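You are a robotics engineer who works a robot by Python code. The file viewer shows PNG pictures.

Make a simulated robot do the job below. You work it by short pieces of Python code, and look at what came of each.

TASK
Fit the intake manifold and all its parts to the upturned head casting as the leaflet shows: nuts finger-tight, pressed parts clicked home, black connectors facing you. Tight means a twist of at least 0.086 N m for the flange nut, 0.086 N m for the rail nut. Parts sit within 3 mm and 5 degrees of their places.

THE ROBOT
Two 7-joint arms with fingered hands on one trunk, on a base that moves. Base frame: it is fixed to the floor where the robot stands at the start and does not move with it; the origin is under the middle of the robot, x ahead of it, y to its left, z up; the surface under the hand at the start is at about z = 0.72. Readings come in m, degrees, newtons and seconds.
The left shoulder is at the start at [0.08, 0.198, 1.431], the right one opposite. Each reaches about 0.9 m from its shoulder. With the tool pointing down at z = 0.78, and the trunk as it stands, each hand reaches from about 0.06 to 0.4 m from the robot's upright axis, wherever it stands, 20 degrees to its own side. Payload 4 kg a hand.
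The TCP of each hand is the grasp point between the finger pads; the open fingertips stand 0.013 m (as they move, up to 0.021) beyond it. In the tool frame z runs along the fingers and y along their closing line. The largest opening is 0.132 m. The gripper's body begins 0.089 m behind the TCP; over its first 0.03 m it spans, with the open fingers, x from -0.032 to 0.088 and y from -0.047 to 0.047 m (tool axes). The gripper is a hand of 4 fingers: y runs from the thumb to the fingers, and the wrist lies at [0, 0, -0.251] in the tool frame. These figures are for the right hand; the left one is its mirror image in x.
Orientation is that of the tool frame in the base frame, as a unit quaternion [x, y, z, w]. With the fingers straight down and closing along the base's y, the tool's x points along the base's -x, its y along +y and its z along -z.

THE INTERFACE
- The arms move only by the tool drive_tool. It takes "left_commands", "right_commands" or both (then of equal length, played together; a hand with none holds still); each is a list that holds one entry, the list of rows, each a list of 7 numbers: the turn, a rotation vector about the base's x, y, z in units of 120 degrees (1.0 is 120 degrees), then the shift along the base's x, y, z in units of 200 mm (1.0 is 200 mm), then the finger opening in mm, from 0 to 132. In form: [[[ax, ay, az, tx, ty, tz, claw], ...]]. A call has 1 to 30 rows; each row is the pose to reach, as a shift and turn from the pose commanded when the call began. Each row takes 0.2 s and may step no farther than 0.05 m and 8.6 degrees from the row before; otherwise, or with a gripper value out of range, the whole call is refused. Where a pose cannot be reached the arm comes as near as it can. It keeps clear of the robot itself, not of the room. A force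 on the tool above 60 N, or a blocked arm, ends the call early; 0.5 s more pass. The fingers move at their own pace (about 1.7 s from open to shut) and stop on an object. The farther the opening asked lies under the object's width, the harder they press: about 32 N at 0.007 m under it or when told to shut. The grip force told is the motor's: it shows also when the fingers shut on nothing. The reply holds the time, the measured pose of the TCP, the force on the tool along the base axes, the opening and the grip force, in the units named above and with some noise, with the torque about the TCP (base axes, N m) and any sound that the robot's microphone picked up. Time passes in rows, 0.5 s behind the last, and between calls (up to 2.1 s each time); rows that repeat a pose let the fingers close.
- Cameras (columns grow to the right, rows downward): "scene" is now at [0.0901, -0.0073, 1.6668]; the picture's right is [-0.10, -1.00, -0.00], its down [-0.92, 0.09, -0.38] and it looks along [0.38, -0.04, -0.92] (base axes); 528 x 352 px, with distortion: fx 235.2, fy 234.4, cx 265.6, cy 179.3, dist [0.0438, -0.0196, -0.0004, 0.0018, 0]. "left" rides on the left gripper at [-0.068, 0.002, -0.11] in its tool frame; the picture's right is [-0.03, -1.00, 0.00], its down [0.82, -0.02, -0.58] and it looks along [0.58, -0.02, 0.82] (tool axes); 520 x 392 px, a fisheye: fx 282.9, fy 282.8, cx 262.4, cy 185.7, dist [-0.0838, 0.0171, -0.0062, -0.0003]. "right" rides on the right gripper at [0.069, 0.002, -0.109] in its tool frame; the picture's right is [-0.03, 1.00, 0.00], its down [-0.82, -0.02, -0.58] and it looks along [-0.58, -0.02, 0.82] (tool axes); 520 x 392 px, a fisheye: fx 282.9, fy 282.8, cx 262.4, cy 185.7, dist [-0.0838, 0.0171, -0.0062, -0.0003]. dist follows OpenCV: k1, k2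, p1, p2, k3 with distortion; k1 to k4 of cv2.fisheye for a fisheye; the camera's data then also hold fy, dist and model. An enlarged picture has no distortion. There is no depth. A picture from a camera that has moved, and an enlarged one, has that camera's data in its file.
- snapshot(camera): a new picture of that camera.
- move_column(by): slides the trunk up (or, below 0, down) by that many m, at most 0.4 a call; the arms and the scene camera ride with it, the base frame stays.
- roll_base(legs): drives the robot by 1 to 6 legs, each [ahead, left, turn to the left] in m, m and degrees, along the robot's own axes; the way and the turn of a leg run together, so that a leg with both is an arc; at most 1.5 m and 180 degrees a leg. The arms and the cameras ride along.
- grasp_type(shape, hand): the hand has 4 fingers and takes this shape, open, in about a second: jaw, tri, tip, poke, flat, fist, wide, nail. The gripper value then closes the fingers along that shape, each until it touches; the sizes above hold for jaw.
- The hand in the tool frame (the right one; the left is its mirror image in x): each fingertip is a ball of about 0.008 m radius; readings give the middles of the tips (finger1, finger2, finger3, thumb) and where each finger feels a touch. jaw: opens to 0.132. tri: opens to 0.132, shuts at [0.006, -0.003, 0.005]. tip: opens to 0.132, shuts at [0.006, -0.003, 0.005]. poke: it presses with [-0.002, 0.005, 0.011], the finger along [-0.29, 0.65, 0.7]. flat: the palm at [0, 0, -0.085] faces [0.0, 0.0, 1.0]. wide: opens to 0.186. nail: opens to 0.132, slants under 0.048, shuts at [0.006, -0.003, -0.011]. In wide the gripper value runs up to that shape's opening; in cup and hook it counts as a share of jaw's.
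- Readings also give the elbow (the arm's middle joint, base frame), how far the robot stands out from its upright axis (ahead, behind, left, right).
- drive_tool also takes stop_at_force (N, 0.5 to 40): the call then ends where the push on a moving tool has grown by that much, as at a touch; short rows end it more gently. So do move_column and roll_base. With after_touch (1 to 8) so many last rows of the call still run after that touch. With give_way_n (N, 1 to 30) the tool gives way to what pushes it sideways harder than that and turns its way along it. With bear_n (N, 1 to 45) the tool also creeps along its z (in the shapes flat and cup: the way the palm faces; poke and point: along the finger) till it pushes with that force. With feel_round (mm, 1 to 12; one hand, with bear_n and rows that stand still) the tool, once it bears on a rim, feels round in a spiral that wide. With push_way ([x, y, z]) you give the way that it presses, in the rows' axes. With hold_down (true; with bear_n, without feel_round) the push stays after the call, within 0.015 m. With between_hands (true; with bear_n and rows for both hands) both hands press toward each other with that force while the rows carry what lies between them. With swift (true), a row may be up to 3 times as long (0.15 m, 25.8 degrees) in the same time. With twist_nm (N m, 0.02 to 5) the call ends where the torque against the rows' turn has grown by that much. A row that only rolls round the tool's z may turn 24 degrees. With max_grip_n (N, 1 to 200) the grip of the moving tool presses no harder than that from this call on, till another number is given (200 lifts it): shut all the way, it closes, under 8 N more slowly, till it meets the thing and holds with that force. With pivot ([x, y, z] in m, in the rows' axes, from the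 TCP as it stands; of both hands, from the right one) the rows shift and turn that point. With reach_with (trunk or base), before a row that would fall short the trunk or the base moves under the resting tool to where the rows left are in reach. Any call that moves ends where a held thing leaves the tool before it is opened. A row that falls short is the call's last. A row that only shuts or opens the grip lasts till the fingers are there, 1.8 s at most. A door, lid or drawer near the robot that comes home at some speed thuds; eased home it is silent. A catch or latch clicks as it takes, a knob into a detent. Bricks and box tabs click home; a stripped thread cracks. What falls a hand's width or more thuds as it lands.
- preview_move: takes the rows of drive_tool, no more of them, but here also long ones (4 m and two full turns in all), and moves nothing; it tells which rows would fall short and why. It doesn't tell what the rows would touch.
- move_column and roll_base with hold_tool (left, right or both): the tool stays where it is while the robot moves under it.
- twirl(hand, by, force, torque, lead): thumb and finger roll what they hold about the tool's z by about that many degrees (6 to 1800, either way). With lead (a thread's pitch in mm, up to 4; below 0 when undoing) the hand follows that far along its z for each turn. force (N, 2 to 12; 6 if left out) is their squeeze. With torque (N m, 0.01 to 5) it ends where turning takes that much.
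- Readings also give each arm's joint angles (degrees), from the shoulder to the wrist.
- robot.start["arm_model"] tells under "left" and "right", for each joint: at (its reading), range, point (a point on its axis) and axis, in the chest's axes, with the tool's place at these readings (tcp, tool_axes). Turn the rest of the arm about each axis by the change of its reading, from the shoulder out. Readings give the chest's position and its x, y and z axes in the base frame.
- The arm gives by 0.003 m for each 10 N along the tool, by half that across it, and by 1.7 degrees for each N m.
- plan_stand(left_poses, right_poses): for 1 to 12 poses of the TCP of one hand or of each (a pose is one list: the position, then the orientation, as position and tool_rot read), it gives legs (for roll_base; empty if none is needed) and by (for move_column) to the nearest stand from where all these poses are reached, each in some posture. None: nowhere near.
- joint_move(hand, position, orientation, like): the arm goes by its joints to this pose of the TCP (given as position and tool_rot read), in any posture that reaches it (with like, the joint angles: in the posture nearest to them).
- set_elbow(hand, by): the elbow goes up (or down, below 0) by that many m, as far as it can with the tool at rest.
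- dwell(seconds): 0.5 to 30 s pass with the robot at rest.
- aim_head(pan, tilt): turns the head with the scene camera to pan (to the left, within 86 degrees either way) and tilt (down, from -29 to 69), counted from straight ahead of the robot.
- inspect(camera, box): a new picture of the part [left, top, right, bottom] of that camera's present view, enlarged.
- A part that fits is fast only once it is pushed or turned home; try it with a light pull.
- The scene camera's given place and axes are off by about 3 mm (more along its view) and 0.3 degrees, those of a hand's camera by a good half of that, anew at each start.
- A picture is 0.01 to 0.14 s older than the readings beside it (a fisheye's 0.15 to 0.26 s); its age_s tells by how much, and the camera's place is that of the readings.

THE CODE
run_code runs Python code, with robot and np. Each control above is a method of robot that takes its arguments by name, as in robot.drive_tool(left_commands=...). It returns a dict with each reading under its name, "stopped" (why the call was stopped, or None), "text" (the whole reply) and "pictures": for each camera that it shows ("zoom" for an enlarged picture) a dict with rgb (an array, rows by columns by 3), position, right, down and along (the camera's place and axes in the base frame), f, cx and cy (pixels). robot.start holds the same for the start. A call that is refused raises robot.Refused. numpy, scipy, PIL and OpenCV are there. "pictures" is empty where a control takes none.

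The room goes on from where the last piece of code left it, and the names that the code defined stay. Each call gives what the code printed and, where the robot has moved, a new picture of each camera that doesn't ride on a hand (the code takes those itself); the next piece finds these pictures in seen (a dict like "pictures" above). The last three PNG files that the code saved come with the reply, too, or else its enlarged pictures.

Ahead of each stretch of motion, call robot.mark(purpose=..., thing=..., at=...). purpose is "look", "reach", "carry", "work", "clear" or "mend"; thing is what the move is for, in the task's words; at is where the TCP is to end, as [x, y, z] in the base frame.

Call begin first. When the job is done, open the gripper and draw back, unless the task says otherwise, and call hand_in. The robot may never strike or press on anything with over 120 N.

Request:
begin()

```text
The code runs in /workdir/runs/start0.
clock: 0.0
left_position: [0.4545, -0.0719, 0.9854]
left_tool_rot: [0.0, 1.0, 0.001, -0.001]
left_force: [0.3, -0.3, -0.3]
left_moment: [-0.03, 0.0, -0.01]
left_opening: 0.1319
left_gripper_force: 0.1
left_shape: jaw
left_fingertips: [[-0.0179, 0.0736, 0.0051], [0.0185, 0.0743, 0.0047], [0.0186, -0.074, 0.0049], [-0.018, -0.0743, 0.0051]]
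left_joint angles: [-35.8, 18.4, 11.0, 85.6, 115.0, 153.7, -119.2]
left_elbow: [0.2145, 0.1018, 1.1407]
right_position: [0.3511, -0.3892, 1.0748]
right_tool_rot: [-0.001, 1.0, 0.0, 0.0]
right_force: [0.3, -0.5, -1.2]
right_moment: [0.02, -0.01, -0.01]
right_opening: 0.1319
right_gripper_force: 0.0
right_shape: jaw
right_fingertips: [[0.0172, 0.0739, 0.0048], [-0.0162, 0.0741, 0.0055], [-0.0181, -0.0736, 0.0053], [0.0182, -0.0739, 0.0043]]
right_joint angles: [35.3, -39.9, 88.4, 69.2, 107.6, 162.0, -17.7]
right_elbow: [0.115, -0.2203, 1.2181]
trunk travel left (down, up): [-0.84, 0.0]
robot x, y, heading: [0.0003, 0.0011, -0.2]
stands out: [0.548, 0.275, 0.291, 0.472]
chest position: [0.0027, -0.0013, 1.4309]
chest axes: [[1.0, 0.0, -0.0017], [0.0, 1.0, 0.0011], [0.0017, -0.0011, 1.0]]
head pan, tilt: [-5.4, 67.5]
at 0 s; pictures: scene
```

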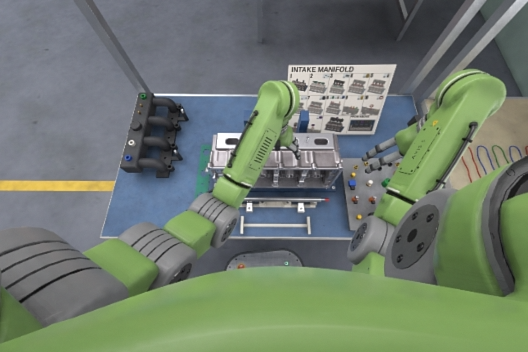

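```python
from PIL import Image
import cv2, json
print(robot.start.keys())
print({k:v for k,v in robot.start['pictures']['scene'].items() if k!='rgb'})
def save(p,name,scale=1):
    im=Image.fromarray(p['rgb'] if isinstance(p,dict) else p)
    if scale!=1: im=im.resize((int(im.width*scale),int(im.height*scale)),Image.LANCZOS)
    im.save(name)
r=robot.inspect(camera='scene',box=[280,55,400,140])
print(r['text'])
z=r['pictures']['zoom']; print(z['rgb'].shape,{k:v for k,v in z.items() if k!='rgb'})
save(z,'leaf.png')
r=robot.snapshot(camera='left'); save(r['pictures']['left'],'l.png',2)
r=robot.snapshot(camera='right'); save(r['pictures']['right'],'r.png',2)
print(robot.start['arm_model'])
```

```text
dict_keys(['stopped', 'text', 'clock', 'left_position', 'left_tool_rot', 'left_force', 'left_moment', 'left_opening', 'left_gripper_force', 'left_shape', 'left_fingertips', 'left_joint angles', 'left_elbow', 'right_position', 'right_tool_rot', 'right_force', 'right_moment', 'right_opening', 'right_gripper_force', 'right_shape', 'right_fingertips', 'right_joint angles', 'right_elbow', 'trunk travel left (down, up)', 'robot x, y, heading', 'stands out', 'chest position', 'chest axes', 'head pan, tilt', 'pictures', 'arm_model'])
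{'position': array([ 0.0901, -0.0073,  1.6668]), 'right': array([-9.500e-02, -9.955e-01, -9.000e-04]), 'down': array([-0.9201,  0.0881, -0.3816]), 'along': array([ 0.38  , -0.0354, -0.9243]), 'f': 235.2, 'cx': 265.6, 'cy': 179.3, 'fy': 234.4, 'dist': array([ 0.0438, -0.0196, -0.0004,  0.0018,  0.    ]), 'model': 'radial', 'age_s': 0.102}
4.19 times; it has an f, cx and cy of its own
(354, 528, 3) {'position': array([ 0.0901, -0.0073,  1.6668]), 'right': array([-9.500e-02, -9.955e-01, -9.000e-04]), 'down': array([-0.9201,  0.0881, -0.3816]), 'along': array([ 0.38  , -0.0354, -0.9243]), 'f': 985.6, 'cx': -42.8, 'cy': 516.8, 'age_s': 0.102}
{'left': {'at': [-35.79, 18.36, 11.03, 85.63, 114.98, 153.75, -119.22], 'range': [[-107.0, 107.0], [-66.0, 124.0], [-26.0, 95.0], [2.0, 147.0], [-164.0, 164.0], [-164.0, 164.0], [-172.0, 172.0]], 'point': [[0.0775, 0.1992, 0.1001], [0.0776, 0.1991, 0.0], [0.1208, 0.168, -0.1592], [0.2133, 0.1013, -0.2877], [0.2974, 0.0407, -0.2788], [0.4498, -0.0692, -0.1907], [0.4499, -0.0693, -0.2607]], 'axis': [[-0.0017, 0.0011, 1.0], [-0.5849, -0.8111, -0.0001], [-0.5849, -0.8111, -0.0001], [-0.5849, -0.8111, -0.0001], [-0.7343, 0.5295, -0.4247], [-0.4238, 0.7564, 0.4982], [-0.0023, 0.0013, 1.0]], 'slides': [False, False, False, False, False, False, False], 'tcp': [0.4504, -0.0695, -0.442], 'tool_axes': [[-1.0, 0.0, -0.0023], [0.0, 1.0, -0.0013], [0.0023, -0.0013, -1.0]]}, 'right': {'at': [35.29, -39.93, 88.37, 69.17, 107.6, 161.98, -17.7], 'range': [[-107.0, 107.0], [-66.0, 124.0], [-26.0, 95.0], [2.0, 147.0], [-164.0, 164.0], [-164.0, 164.0], [-172.0, 172.0]], 'point': [[0.0775, -0.1958, 0.1005], [0.0776, -0.1959, 0.0005], [-0.0101, -0.1338, -0.1285], [0.1121, -0.2203, -0.2127], [0.1963, -0.2799, -0.1991], [0.3462, -0.386, -0.1026], [0.3464, -0.3861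, -0.1726]], 'axis': [[0.0017, -0.0011, -1.0], [-0.5777, -0.8162, -0.0001], [-0.5777, -0.8162, -0.0001], [-0.5777, -0.8162, -0.0001], [0.7225, -0.5114, 0.4653], [0.8261, -0.2639, -0.4979], [0.0024, -0.0013, -1.0]], 'slides': [False, False, False, False, False, False, False], 'tcp': [0.3468, -0.3864, -0.3539], 'tool_axes': [[-1.0, 0.0, -0.0024], [0.0, 1.0, -0.0013], [0.0024, -0.0013, -1.0]]}}
at 0 s; pictures: leaf.png, l.png, r.png
```

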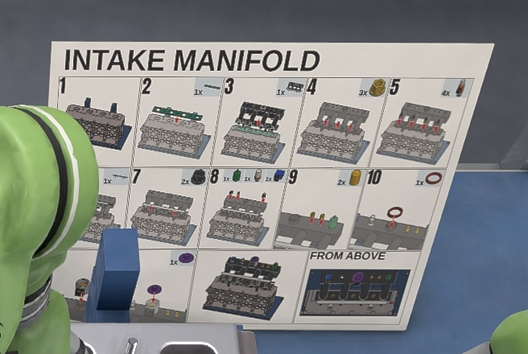

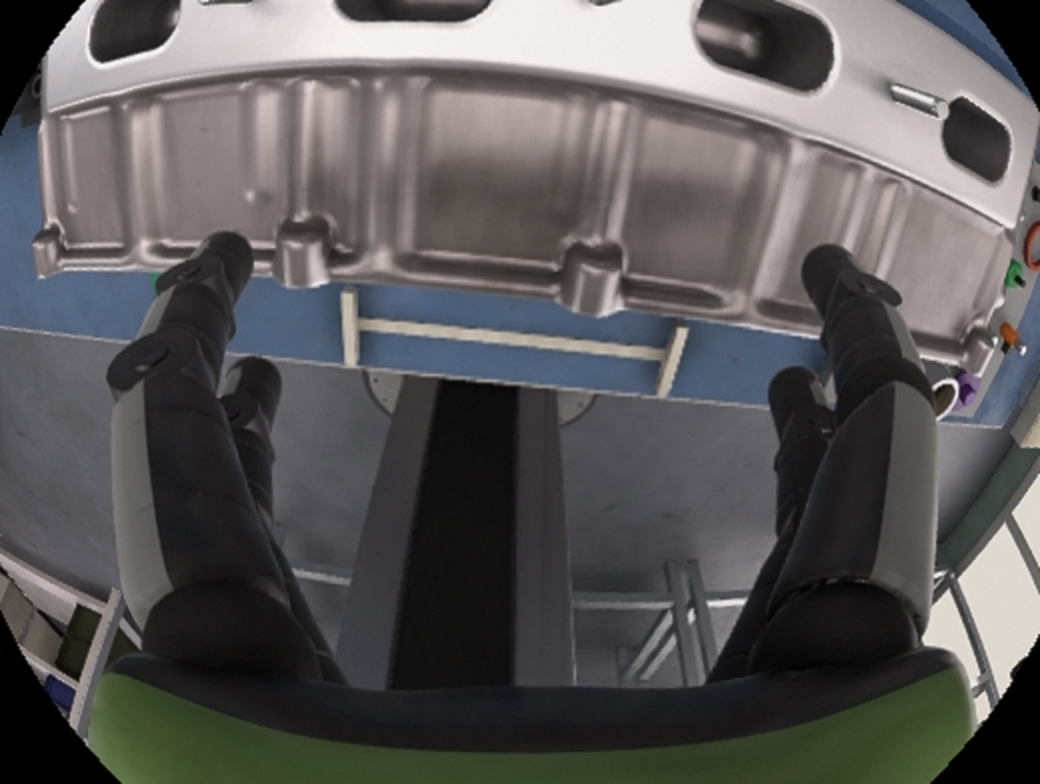

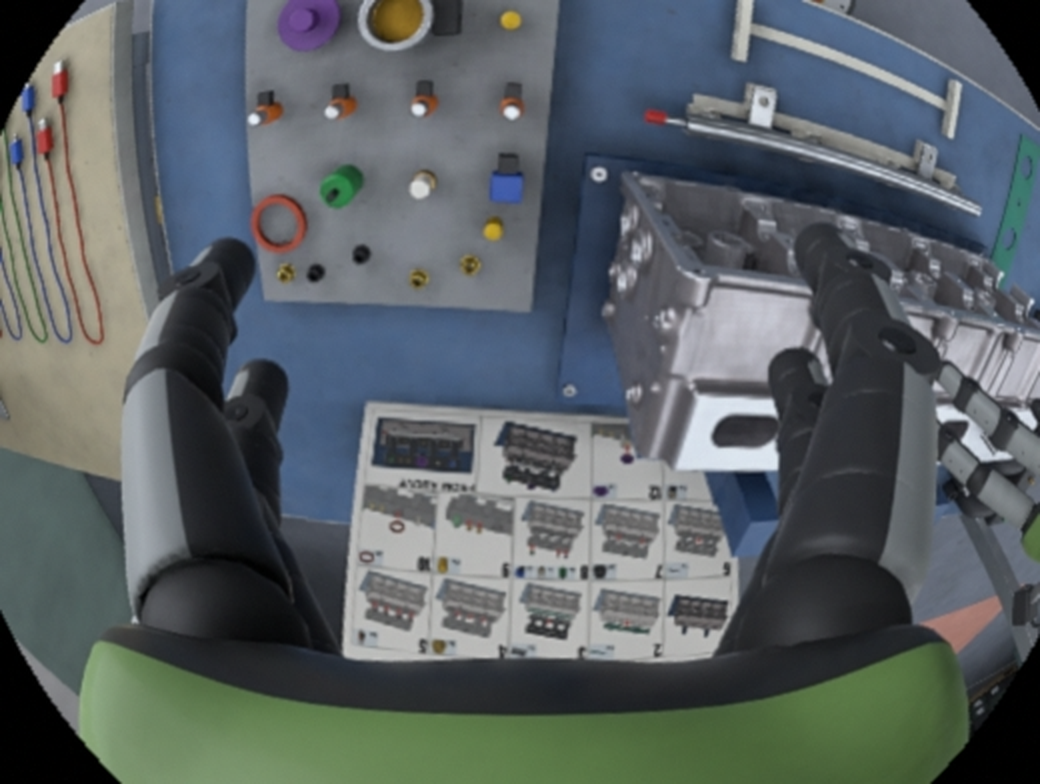

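```python
def zoom(cam,box,name=None,scale=2):
    r=robot.inspect(camera=cam,box=box); z=r['pictures']['zoom']
    if name: save(z,name,scale)
    return z
zoom('scene',[286,68,346,108],'a.png')
zoom('scene',[335,68,395,108],'b.png')
zoom('scene',[320,98,380,138],'c.png')
```

```text
at 0 s; pictures: a.png, b.png, c.png
```

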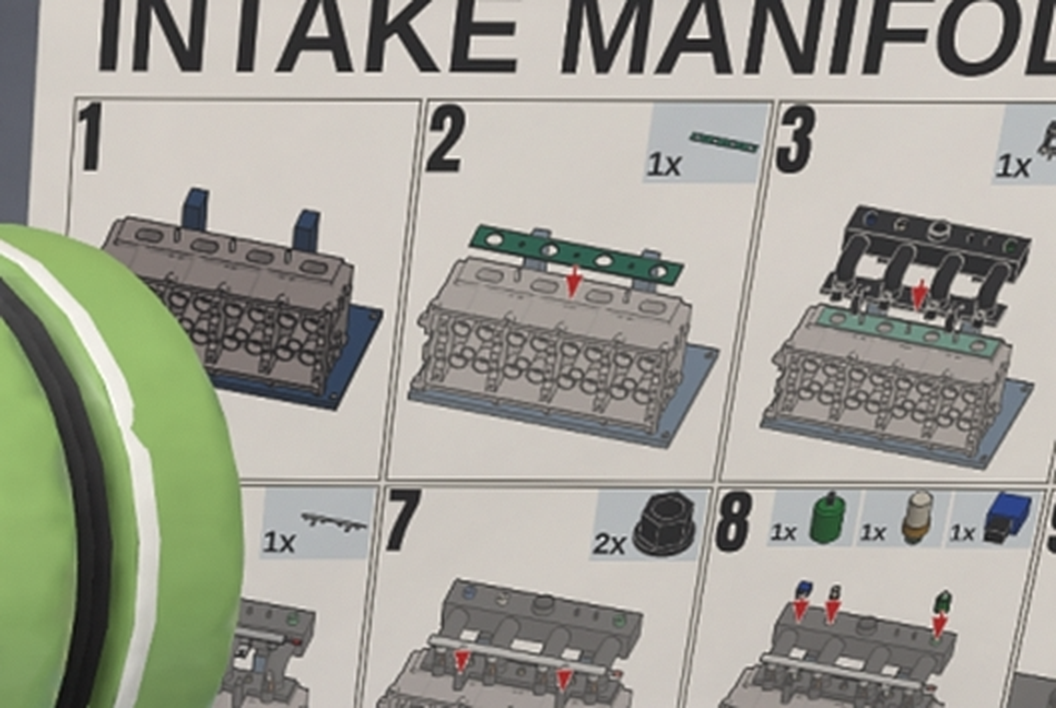

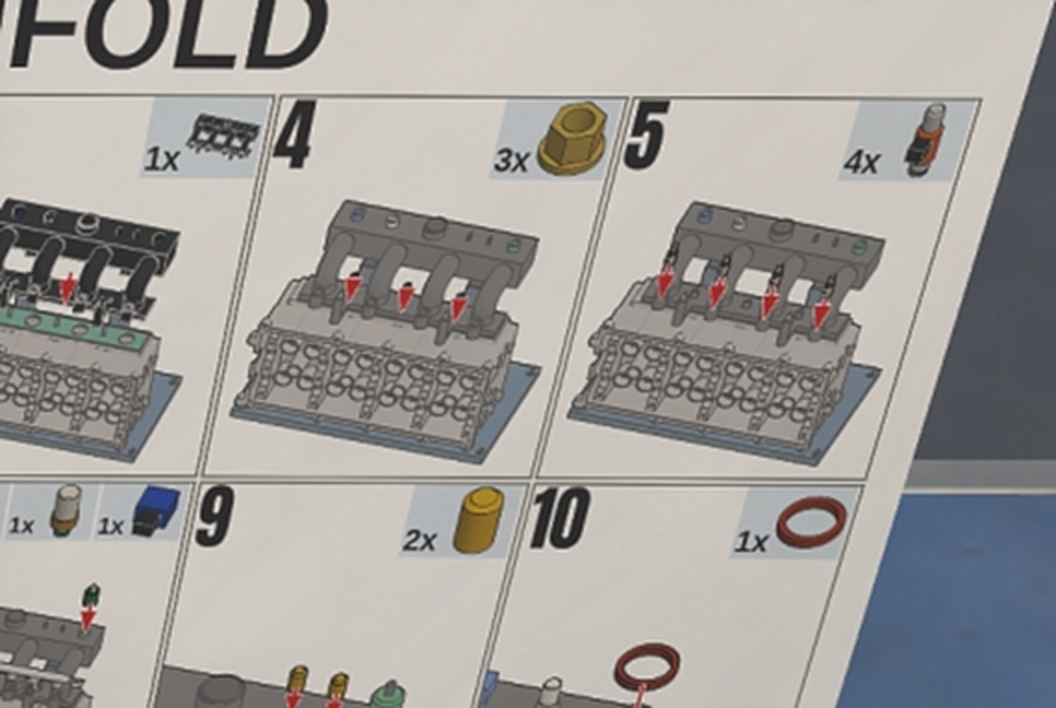

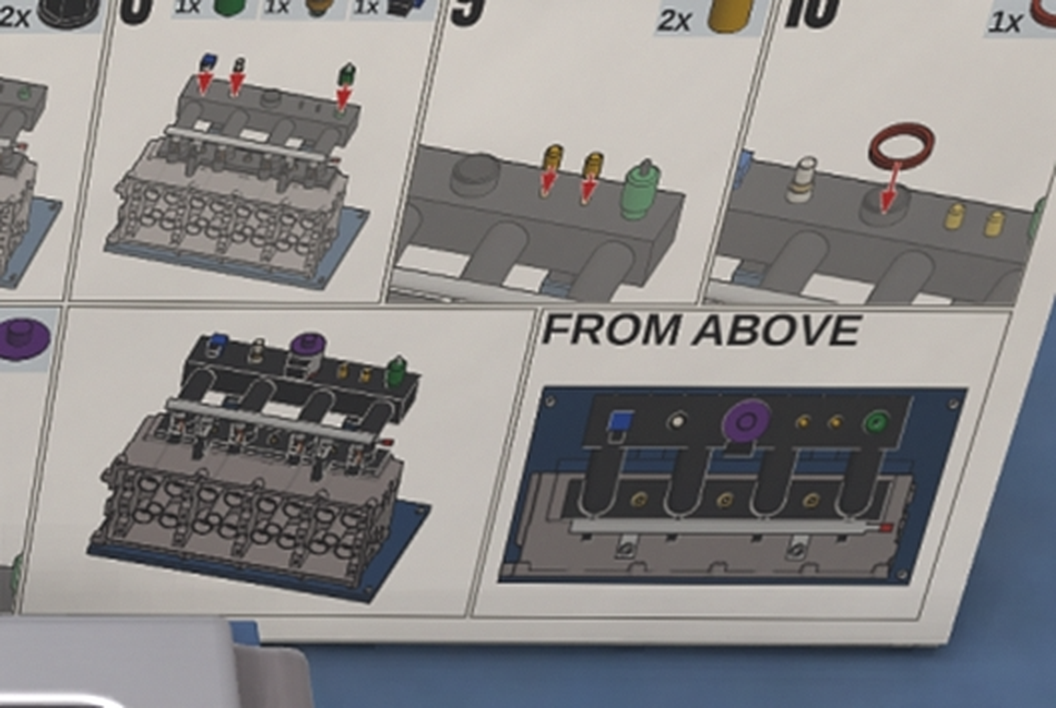

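```python
def zr(cam,box,name,scale=2,rot=True):
    z=zoom(cam,box); a=z['rgb']
    save(a[::-1,::-1].copy() if rot else a,name,scale); return z
zr('right',[170,195,280,275],'a.png')
zr('right',[265,200,375,280],'b.png')
zr('right',[170,255,280,335],'c.png')
```

```text
at 0 s; pictures: a.png, b.png, c.png
```

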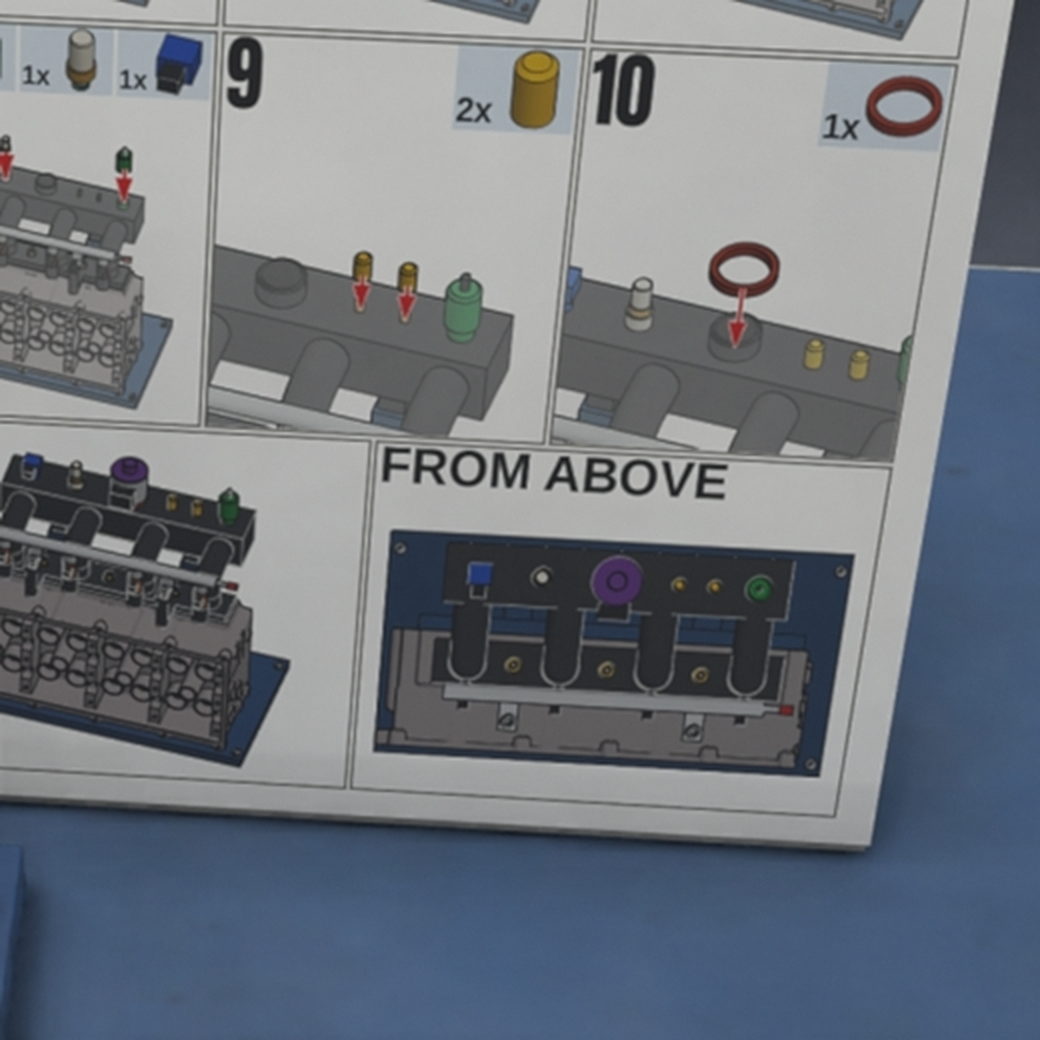

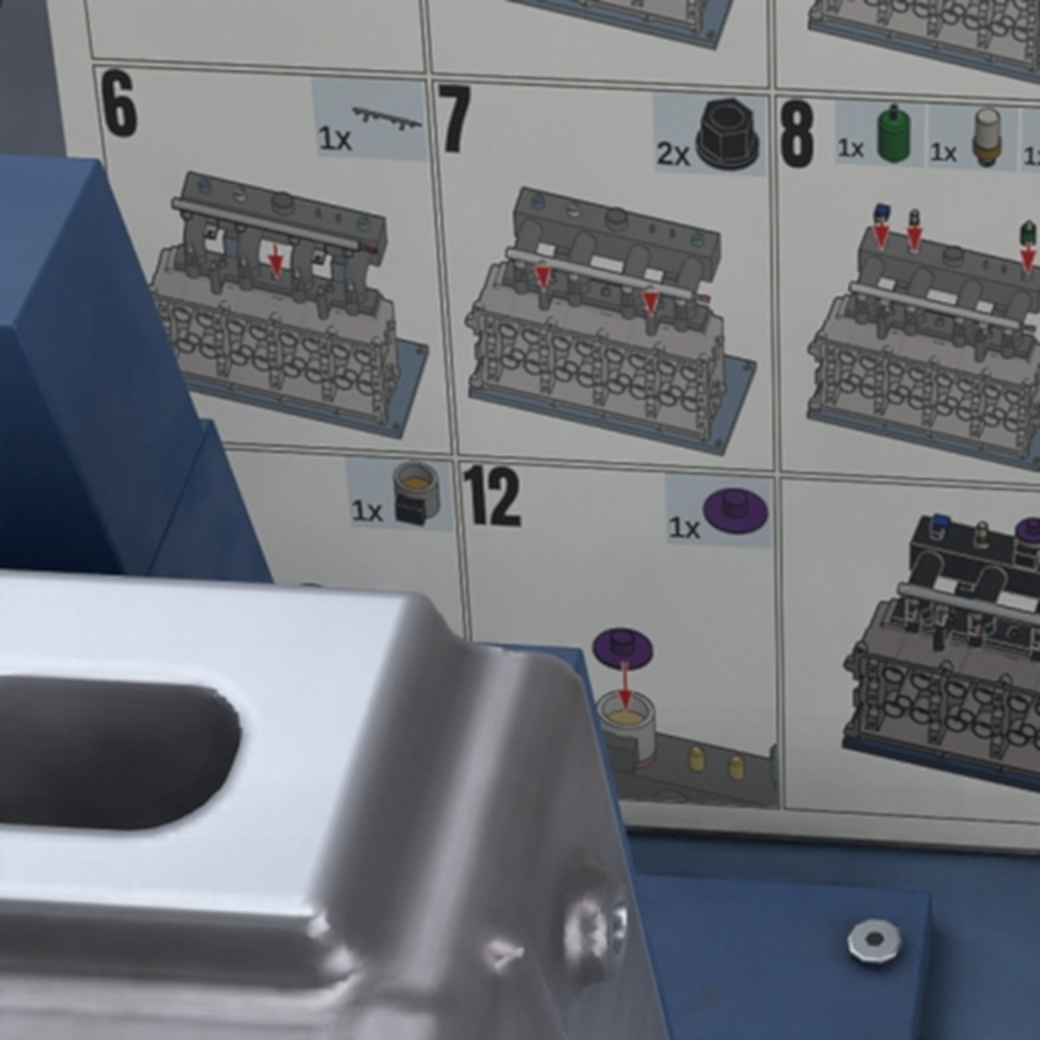

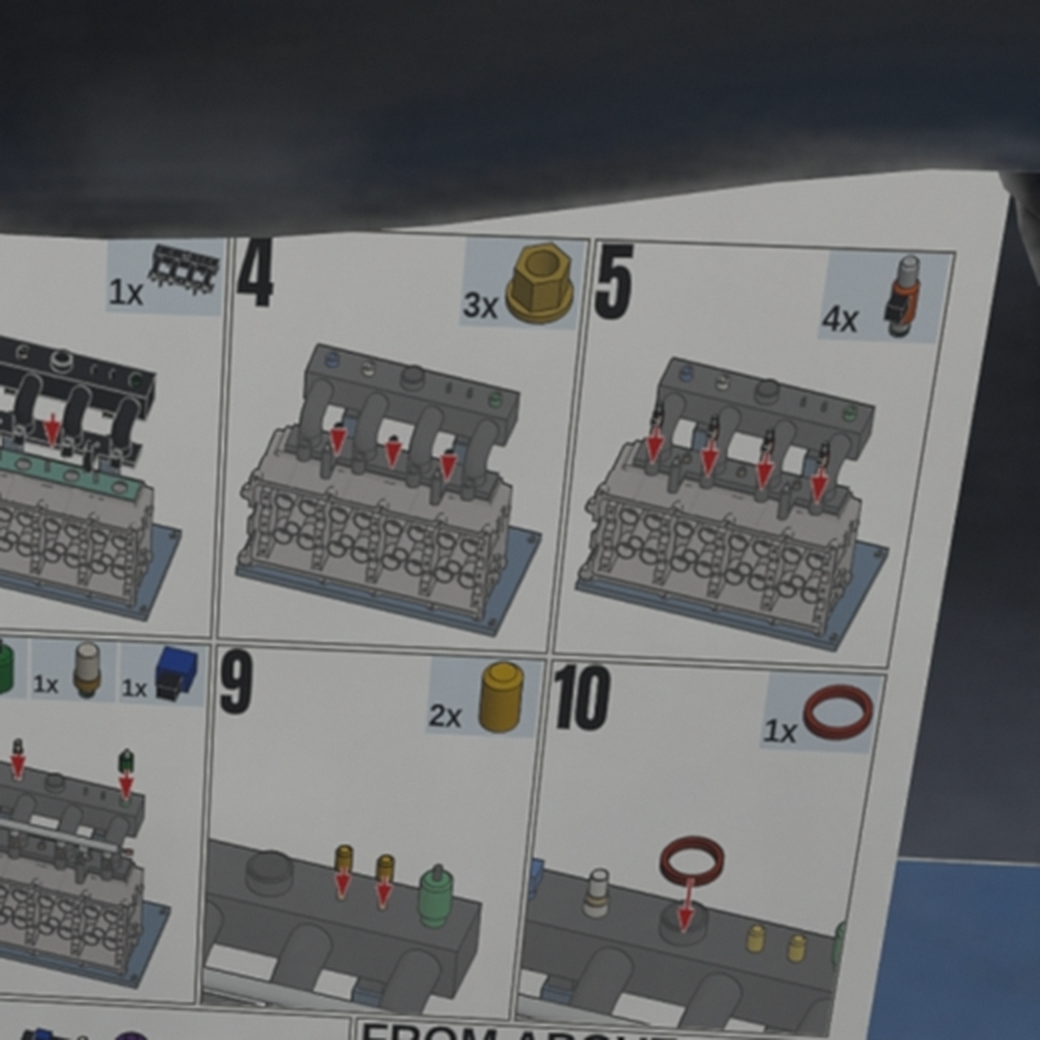

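```python
zoom('scene',[110,85,230,190],'a.png')
zoom('scene',[195,120,350,245],'b.png')
zoom('scene',[330,145,430,240],'c.png')
```

```text
at 0 s; pictures: a.png, b.png, c.png
```

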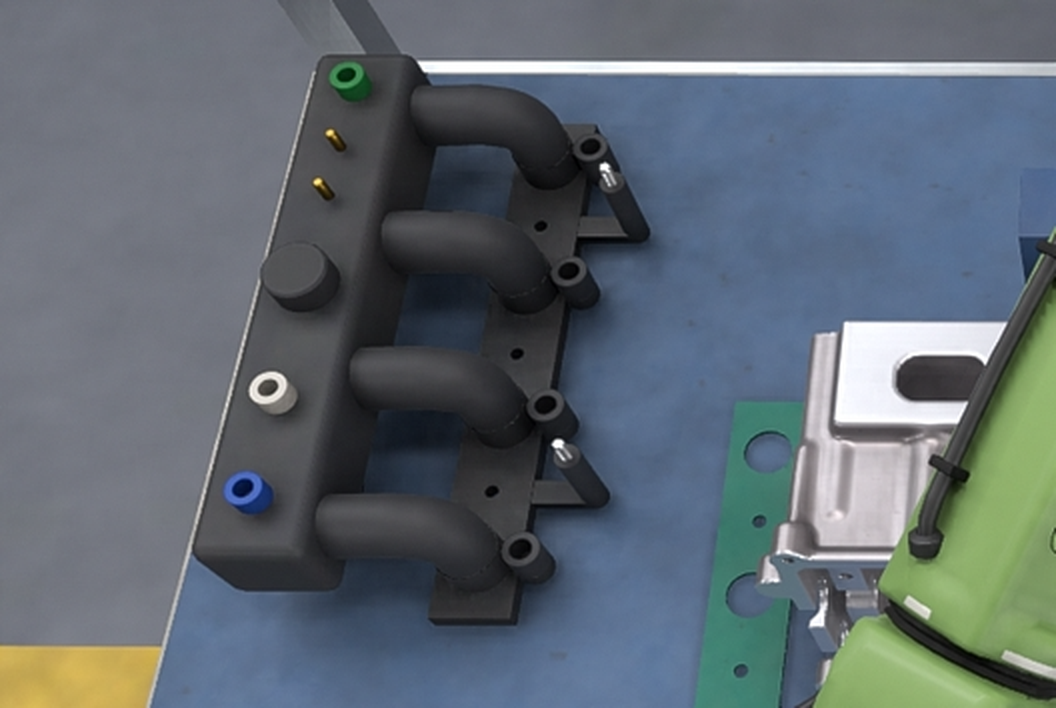

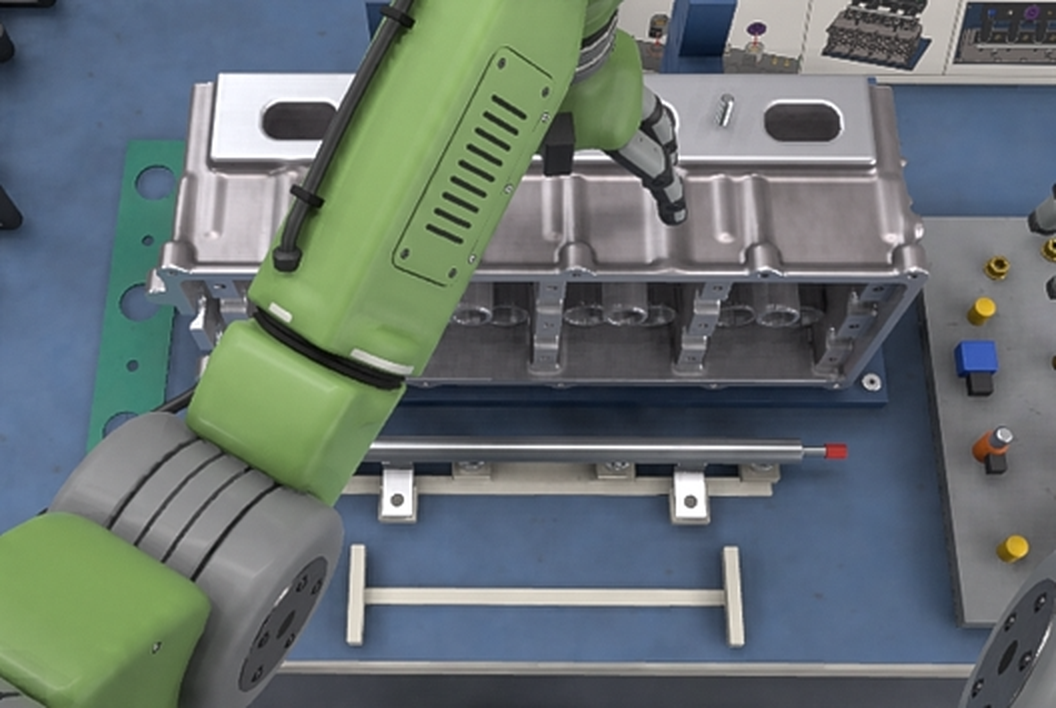

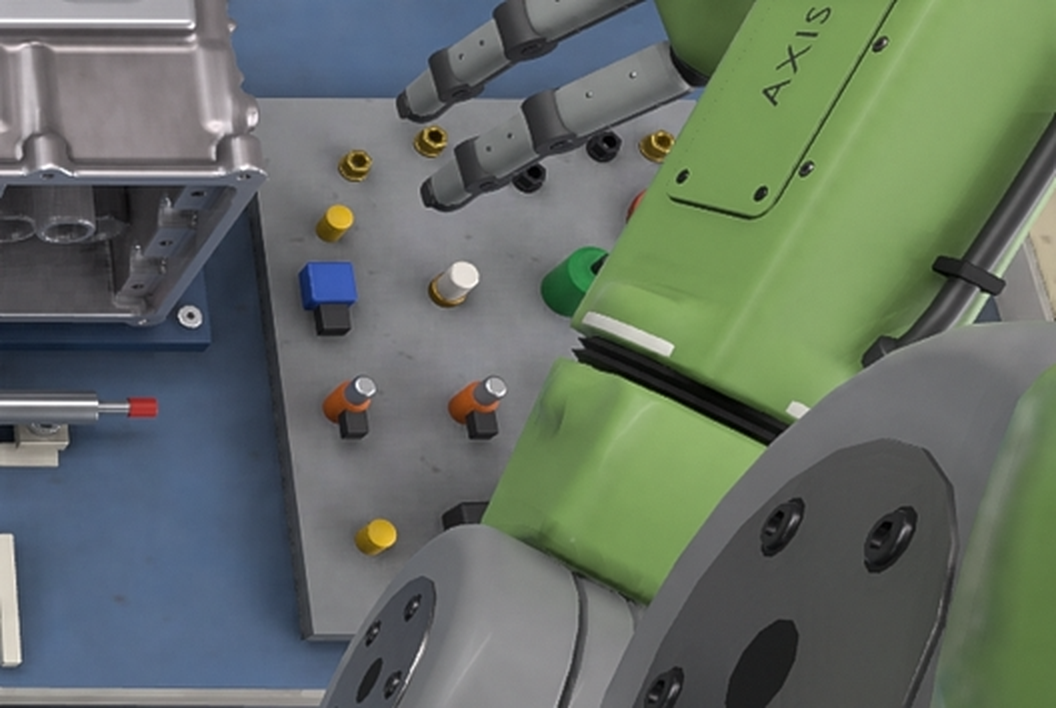

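```python
zr('right',[115,0,285,165],'a.png')
zr('right',[310,0,520,160],'b.png')
zr('right',[320,30,420,100],'c.png')
```

```text
at 0 s; pictures: a.png, b.png, c.png
```

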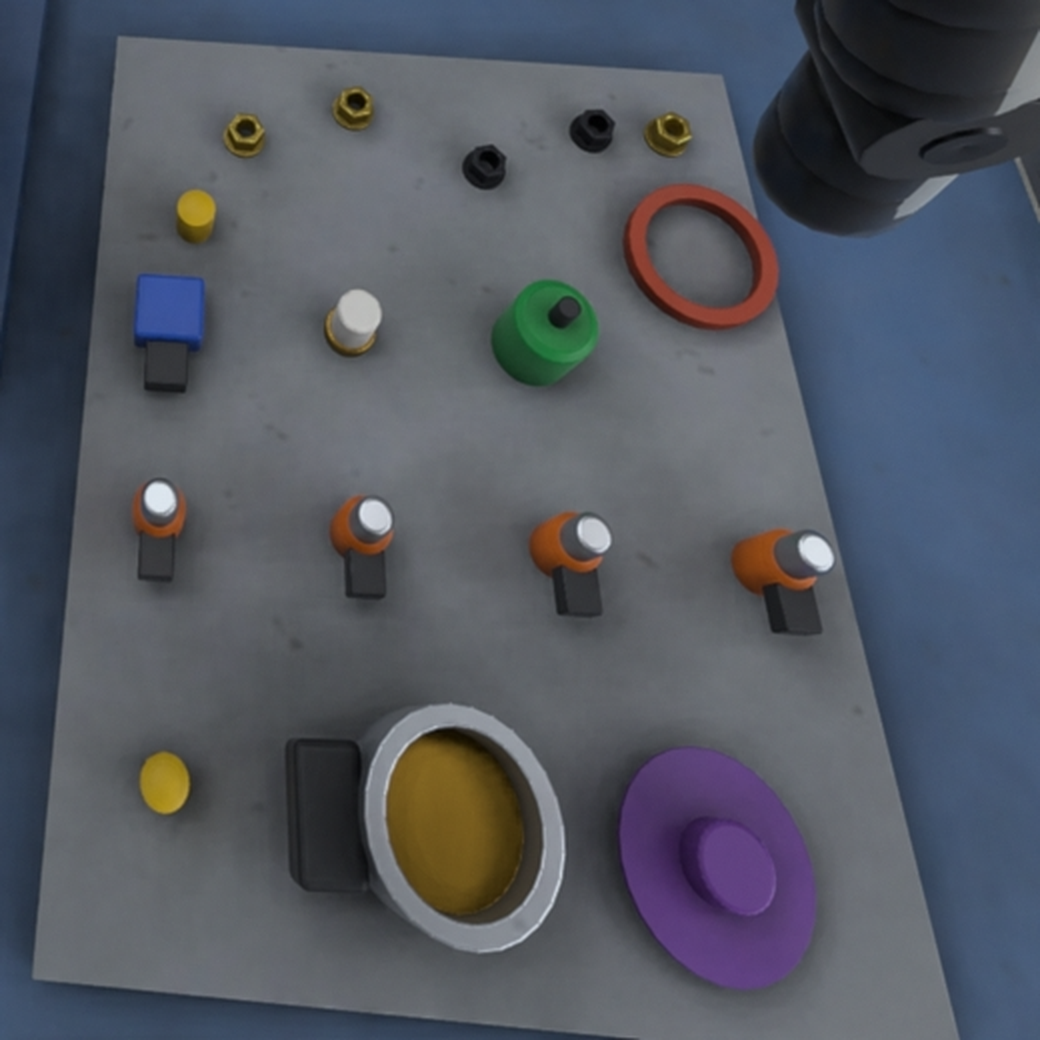

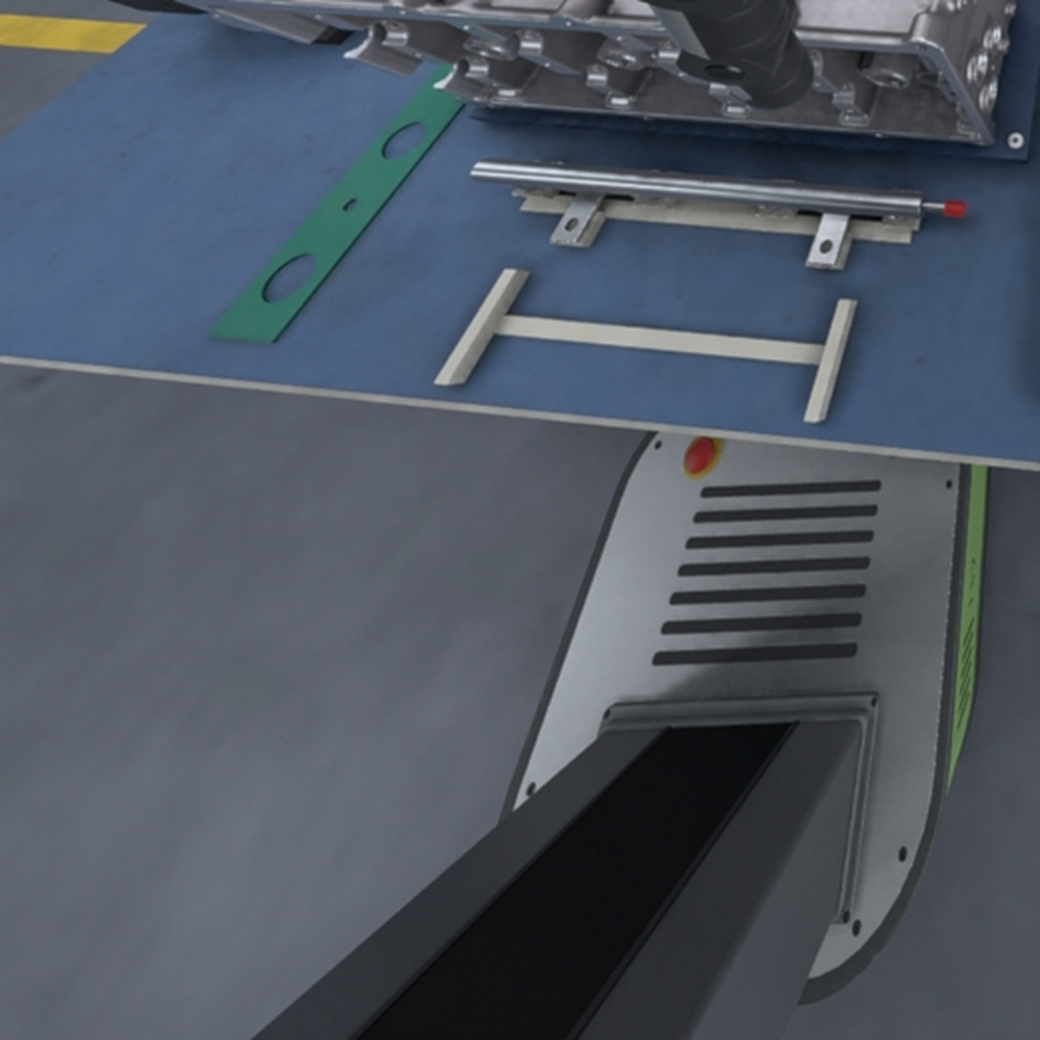

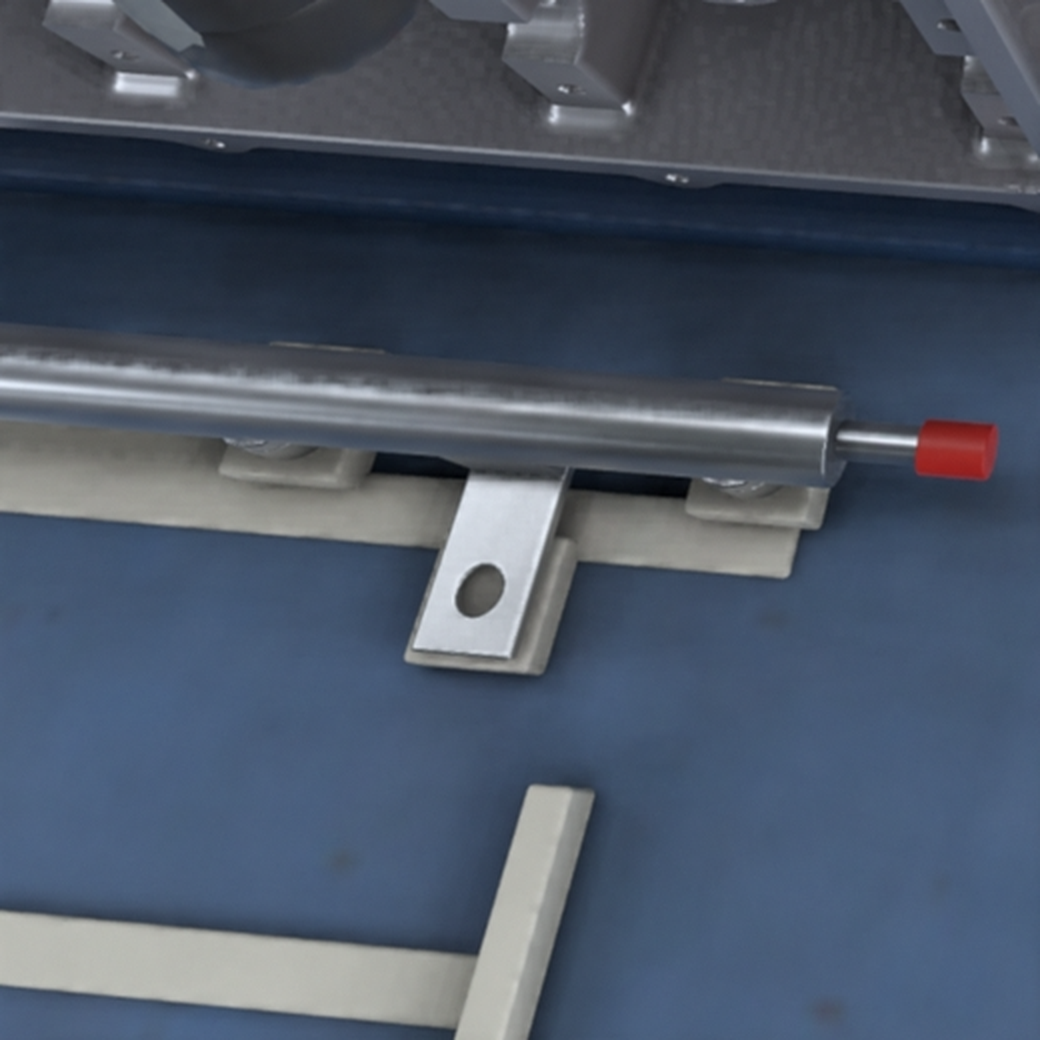

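```python
lib = r'''
import numpy as np, cv2
from PIL import Image, ImageDraw
from scipy.spatial.transform import Rotation as Rot, Slerp
np.set_printoptions(precision=4,suppress=True,linewidth=160)
def camR(p):
    R=np.stack([p['right'],p['down'],p['along']],1).astype(float)
    u,s,vt=np.linalg.svd(R); return u@vt
def proj(p,X):
    X=np.asarray(X,float); sh=X.shape[:-1]; X=X.reshape(-1,3)
    c=(X-np.asarray(p['position']))@camR(p)
    f=p['f']; fy=p.get('fy',f); m=p.get('model')
    if m is None or p.get('dist') is None:
        z=np.where(c[:,2]>1e-6,c[:,2],1e-6)
        uv=np.stack([f*c[:,0]/z+p['cx'],fy*c[:,1]/z+p['cy']],1)
    elif m=='radial':
        k1,k2,p1,p2,k3=p['dist']; x=c[:,0]/c[:,2]; y=c[:,1]/c[:,2]; r2=x*x+y*y
        d=1+k1*r2+k2*r2**2+k3*r2**3
        xd=x*d+2*p1*x*y+p2*(r2+2*x*x); yd=y*d+p1*(r2+2*y*y)+2*p2*x*y
        uv=np.stack([f*xd+p['cx'],fy*yd+p['cy']],1)
    else:
        k=p['dist']; r=np.hypot(c[:,0],c[:,1]); th=np.arctan2(r,c[:,2]); t2=th*th
        td=th*(1+k[0]*t2+k[1]*t2**2+k[2]*t2**3+k[3]*t2**4); s=td/np.maximum(r,1e-12)
        uv=np.stack([f*c[:,0]*s+p['cx'],fy*c[:,1]*s+p['cy']],1)
    return uv.reshape(sh+(2,))
def ray(p,uv):
    f=p['f']; fy=p.get('fy',f); m=p.get('model')
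    K=np.array([[f,0,p['cx']],[0,fy,p['cy']],[0,0,1.]]); pt=np.array(uv,float).reshape(1,1,2)
    if m is None or p.get('dist') is None: xy=[(uv[0]-p['cx'])/f,(uv[1]-p['cy'])/fy]
    elif m=='radial': xy=cv2.undistortPoints(pt,K,np.array(p['dist'],float)).ravel()
    else: xy=cv2.fisheye.undistortPoints(pt,K,np.array(p['dist'],float)).ravel()
    d=camR(p)@np.array([xy[0],xy[1],1.]); return np.asarray(p['position'],float),d/np.linalg.norm(d)
def onz(p,uv,z):
    o,d=ray(p,uv); return o+d*(z-o[2])/d[2]
def tri(*obs):
    A=np.zeros((3,3)); b=np.zeros(3); rs=[]
    for p,uv in obs:
        o,d=ray(p,uv); M=np.eye(3)-np.outer(d,d); A+=M; b+=M@o; rs.append((o,M))
    X=np.linalg.solve(A,b); return X,[round(float(np.linalg.norm(M@(X-o))*1000),2) for o,M in rs]
def save(p,name,scale=1):
    im=Image.fromarray(p['rgb'] if isinstance(p,dict) else p)
    if scale!=1: im=im.resize((int(im.width*scale),int(im.height*scale)),Image.LANCZOS)
    im.save(name)
def gam(a,g): return (255*(a/255.)**g).astype(np.uint8)
def ortho(p,c,z,hx,hy,res):
    # picture: up = +x, left = +y
    nx=int(round(2*hx/res)); ny=int(round(2*hy/res))
    xs=c[0]+hx-(np.arange(nx)+.5)*res; ys=c[1]+hy-(np.arange(ny)+.5)*res
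    X=np.stack(np.broadcast_arrays(xs[:,None],ys[None,:],np.array(z)),-1)
    uv=proj(p,X).astype(np.float32)
    return cv2.remap(p['rgb'],uv[...,0],uv[...,1],cv2.INTER_CUBIC)
def grid(a,c,hx,hy,res,step=0.01,col=(255,255,0)):
    im=Image.fromarray(a); d=ImageDraw.Draw(im,'RGBA')
    for x in np.arange(np.ceil((c[0]-hx)/step)*step,c[0]+hx,step):
        r=(c[0]+hx-x)/res-.5; d.line([(0,r),(im.width,r)],fill=col+(60,)); d.text((2,r-10),'%.3f'%x,fill=col+(255,))
    for y in np.arange(np.ceil((c[1]-hy)/step)*step,c[1]+hy,step):
        r=(c[1]+hy-y)/res-.5; d.line([(r,0),(r,im.height)],fill=col+(60,)); d.text((r+2,2),'%.3f'%y,fill=col+(255,))
    return np.array(im)
'''
open('lib.py','w').write(lib); exec(lib)
def snap(cam): return robot.snapshot(camera=cam)['pictures'][cam]
def look(cam,X,half,base=None):
    # zoom on 3D point X, half = half-width in m
    b=base or snap(cam); uv=proj(b,X); d=np.linalg.norm(np.asarray(X)-b['position'])
    h=max(half/d*b['f'],12); H,W=b['rgb'].shape[:2]
    hv=h*(H/W if cam=='scene' else 1)
    box=[max(0,uv[0]-h),max(0,uv[1]-hv),min(W,uv[0]+h),min(H,uv[1]+hv)]
    return robot.inspect(camera=cam,box=[int(round(v)) for v in box])['pictures']['zoom']
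S0=snap('scene');R0=snap('right');L0=snap('left')
print({k:v for k,v in R0.items() if k!='rgb'})
zS_tray=zoom('scene',[330,150,418,209]); zR_tray=zoom('right',[115,0,285,165])
save(zS_tray,'a.png',2); save(zR_tray,'b.png',2)
print({k:v for k,v in zR_tray.items() if k!='rgb'},zR_tray['rgb'].shape)
save(grid(ortho(S0,[.5,0],.72,.35,.65,.001),[.5,0],.35,.65,.001,.05),'c.png')
```

```text
{'position': array([ 0.2816, -0.388 ,  1.1846]), 'right': array([0.0265, 0.9997, 0.0021]), 'down': array([ 0.8156, -0.0228,  0.5782]), 'along': array([ 0.578 , -0.0136, -0.8159]), 'f': 282.9, 'cx': 262.4, 'cy': 185.7, 'fy': 282.8, 'dist': array([-0.0838,  0.0171, -0.0062, -0.0003]), 'model': 'fisheye', 'age_s': 0.204}
{'position': array([ 0.2816, -0.388 ,  1.1846]), 'right': array([0.0265, 0.9997, 0.0021]), 'down': array([ 0.8156, -0.0228,  0.5782]), 'along': array([ 0.578 , -0.0136, -0.8159]), 'f': 581.0, 'cx': 454.3, 'cy': 562.5, 'age_s': 0.204} (520, 520, 3)
at 0 s; pictures: a.png, b.png, c.png
```

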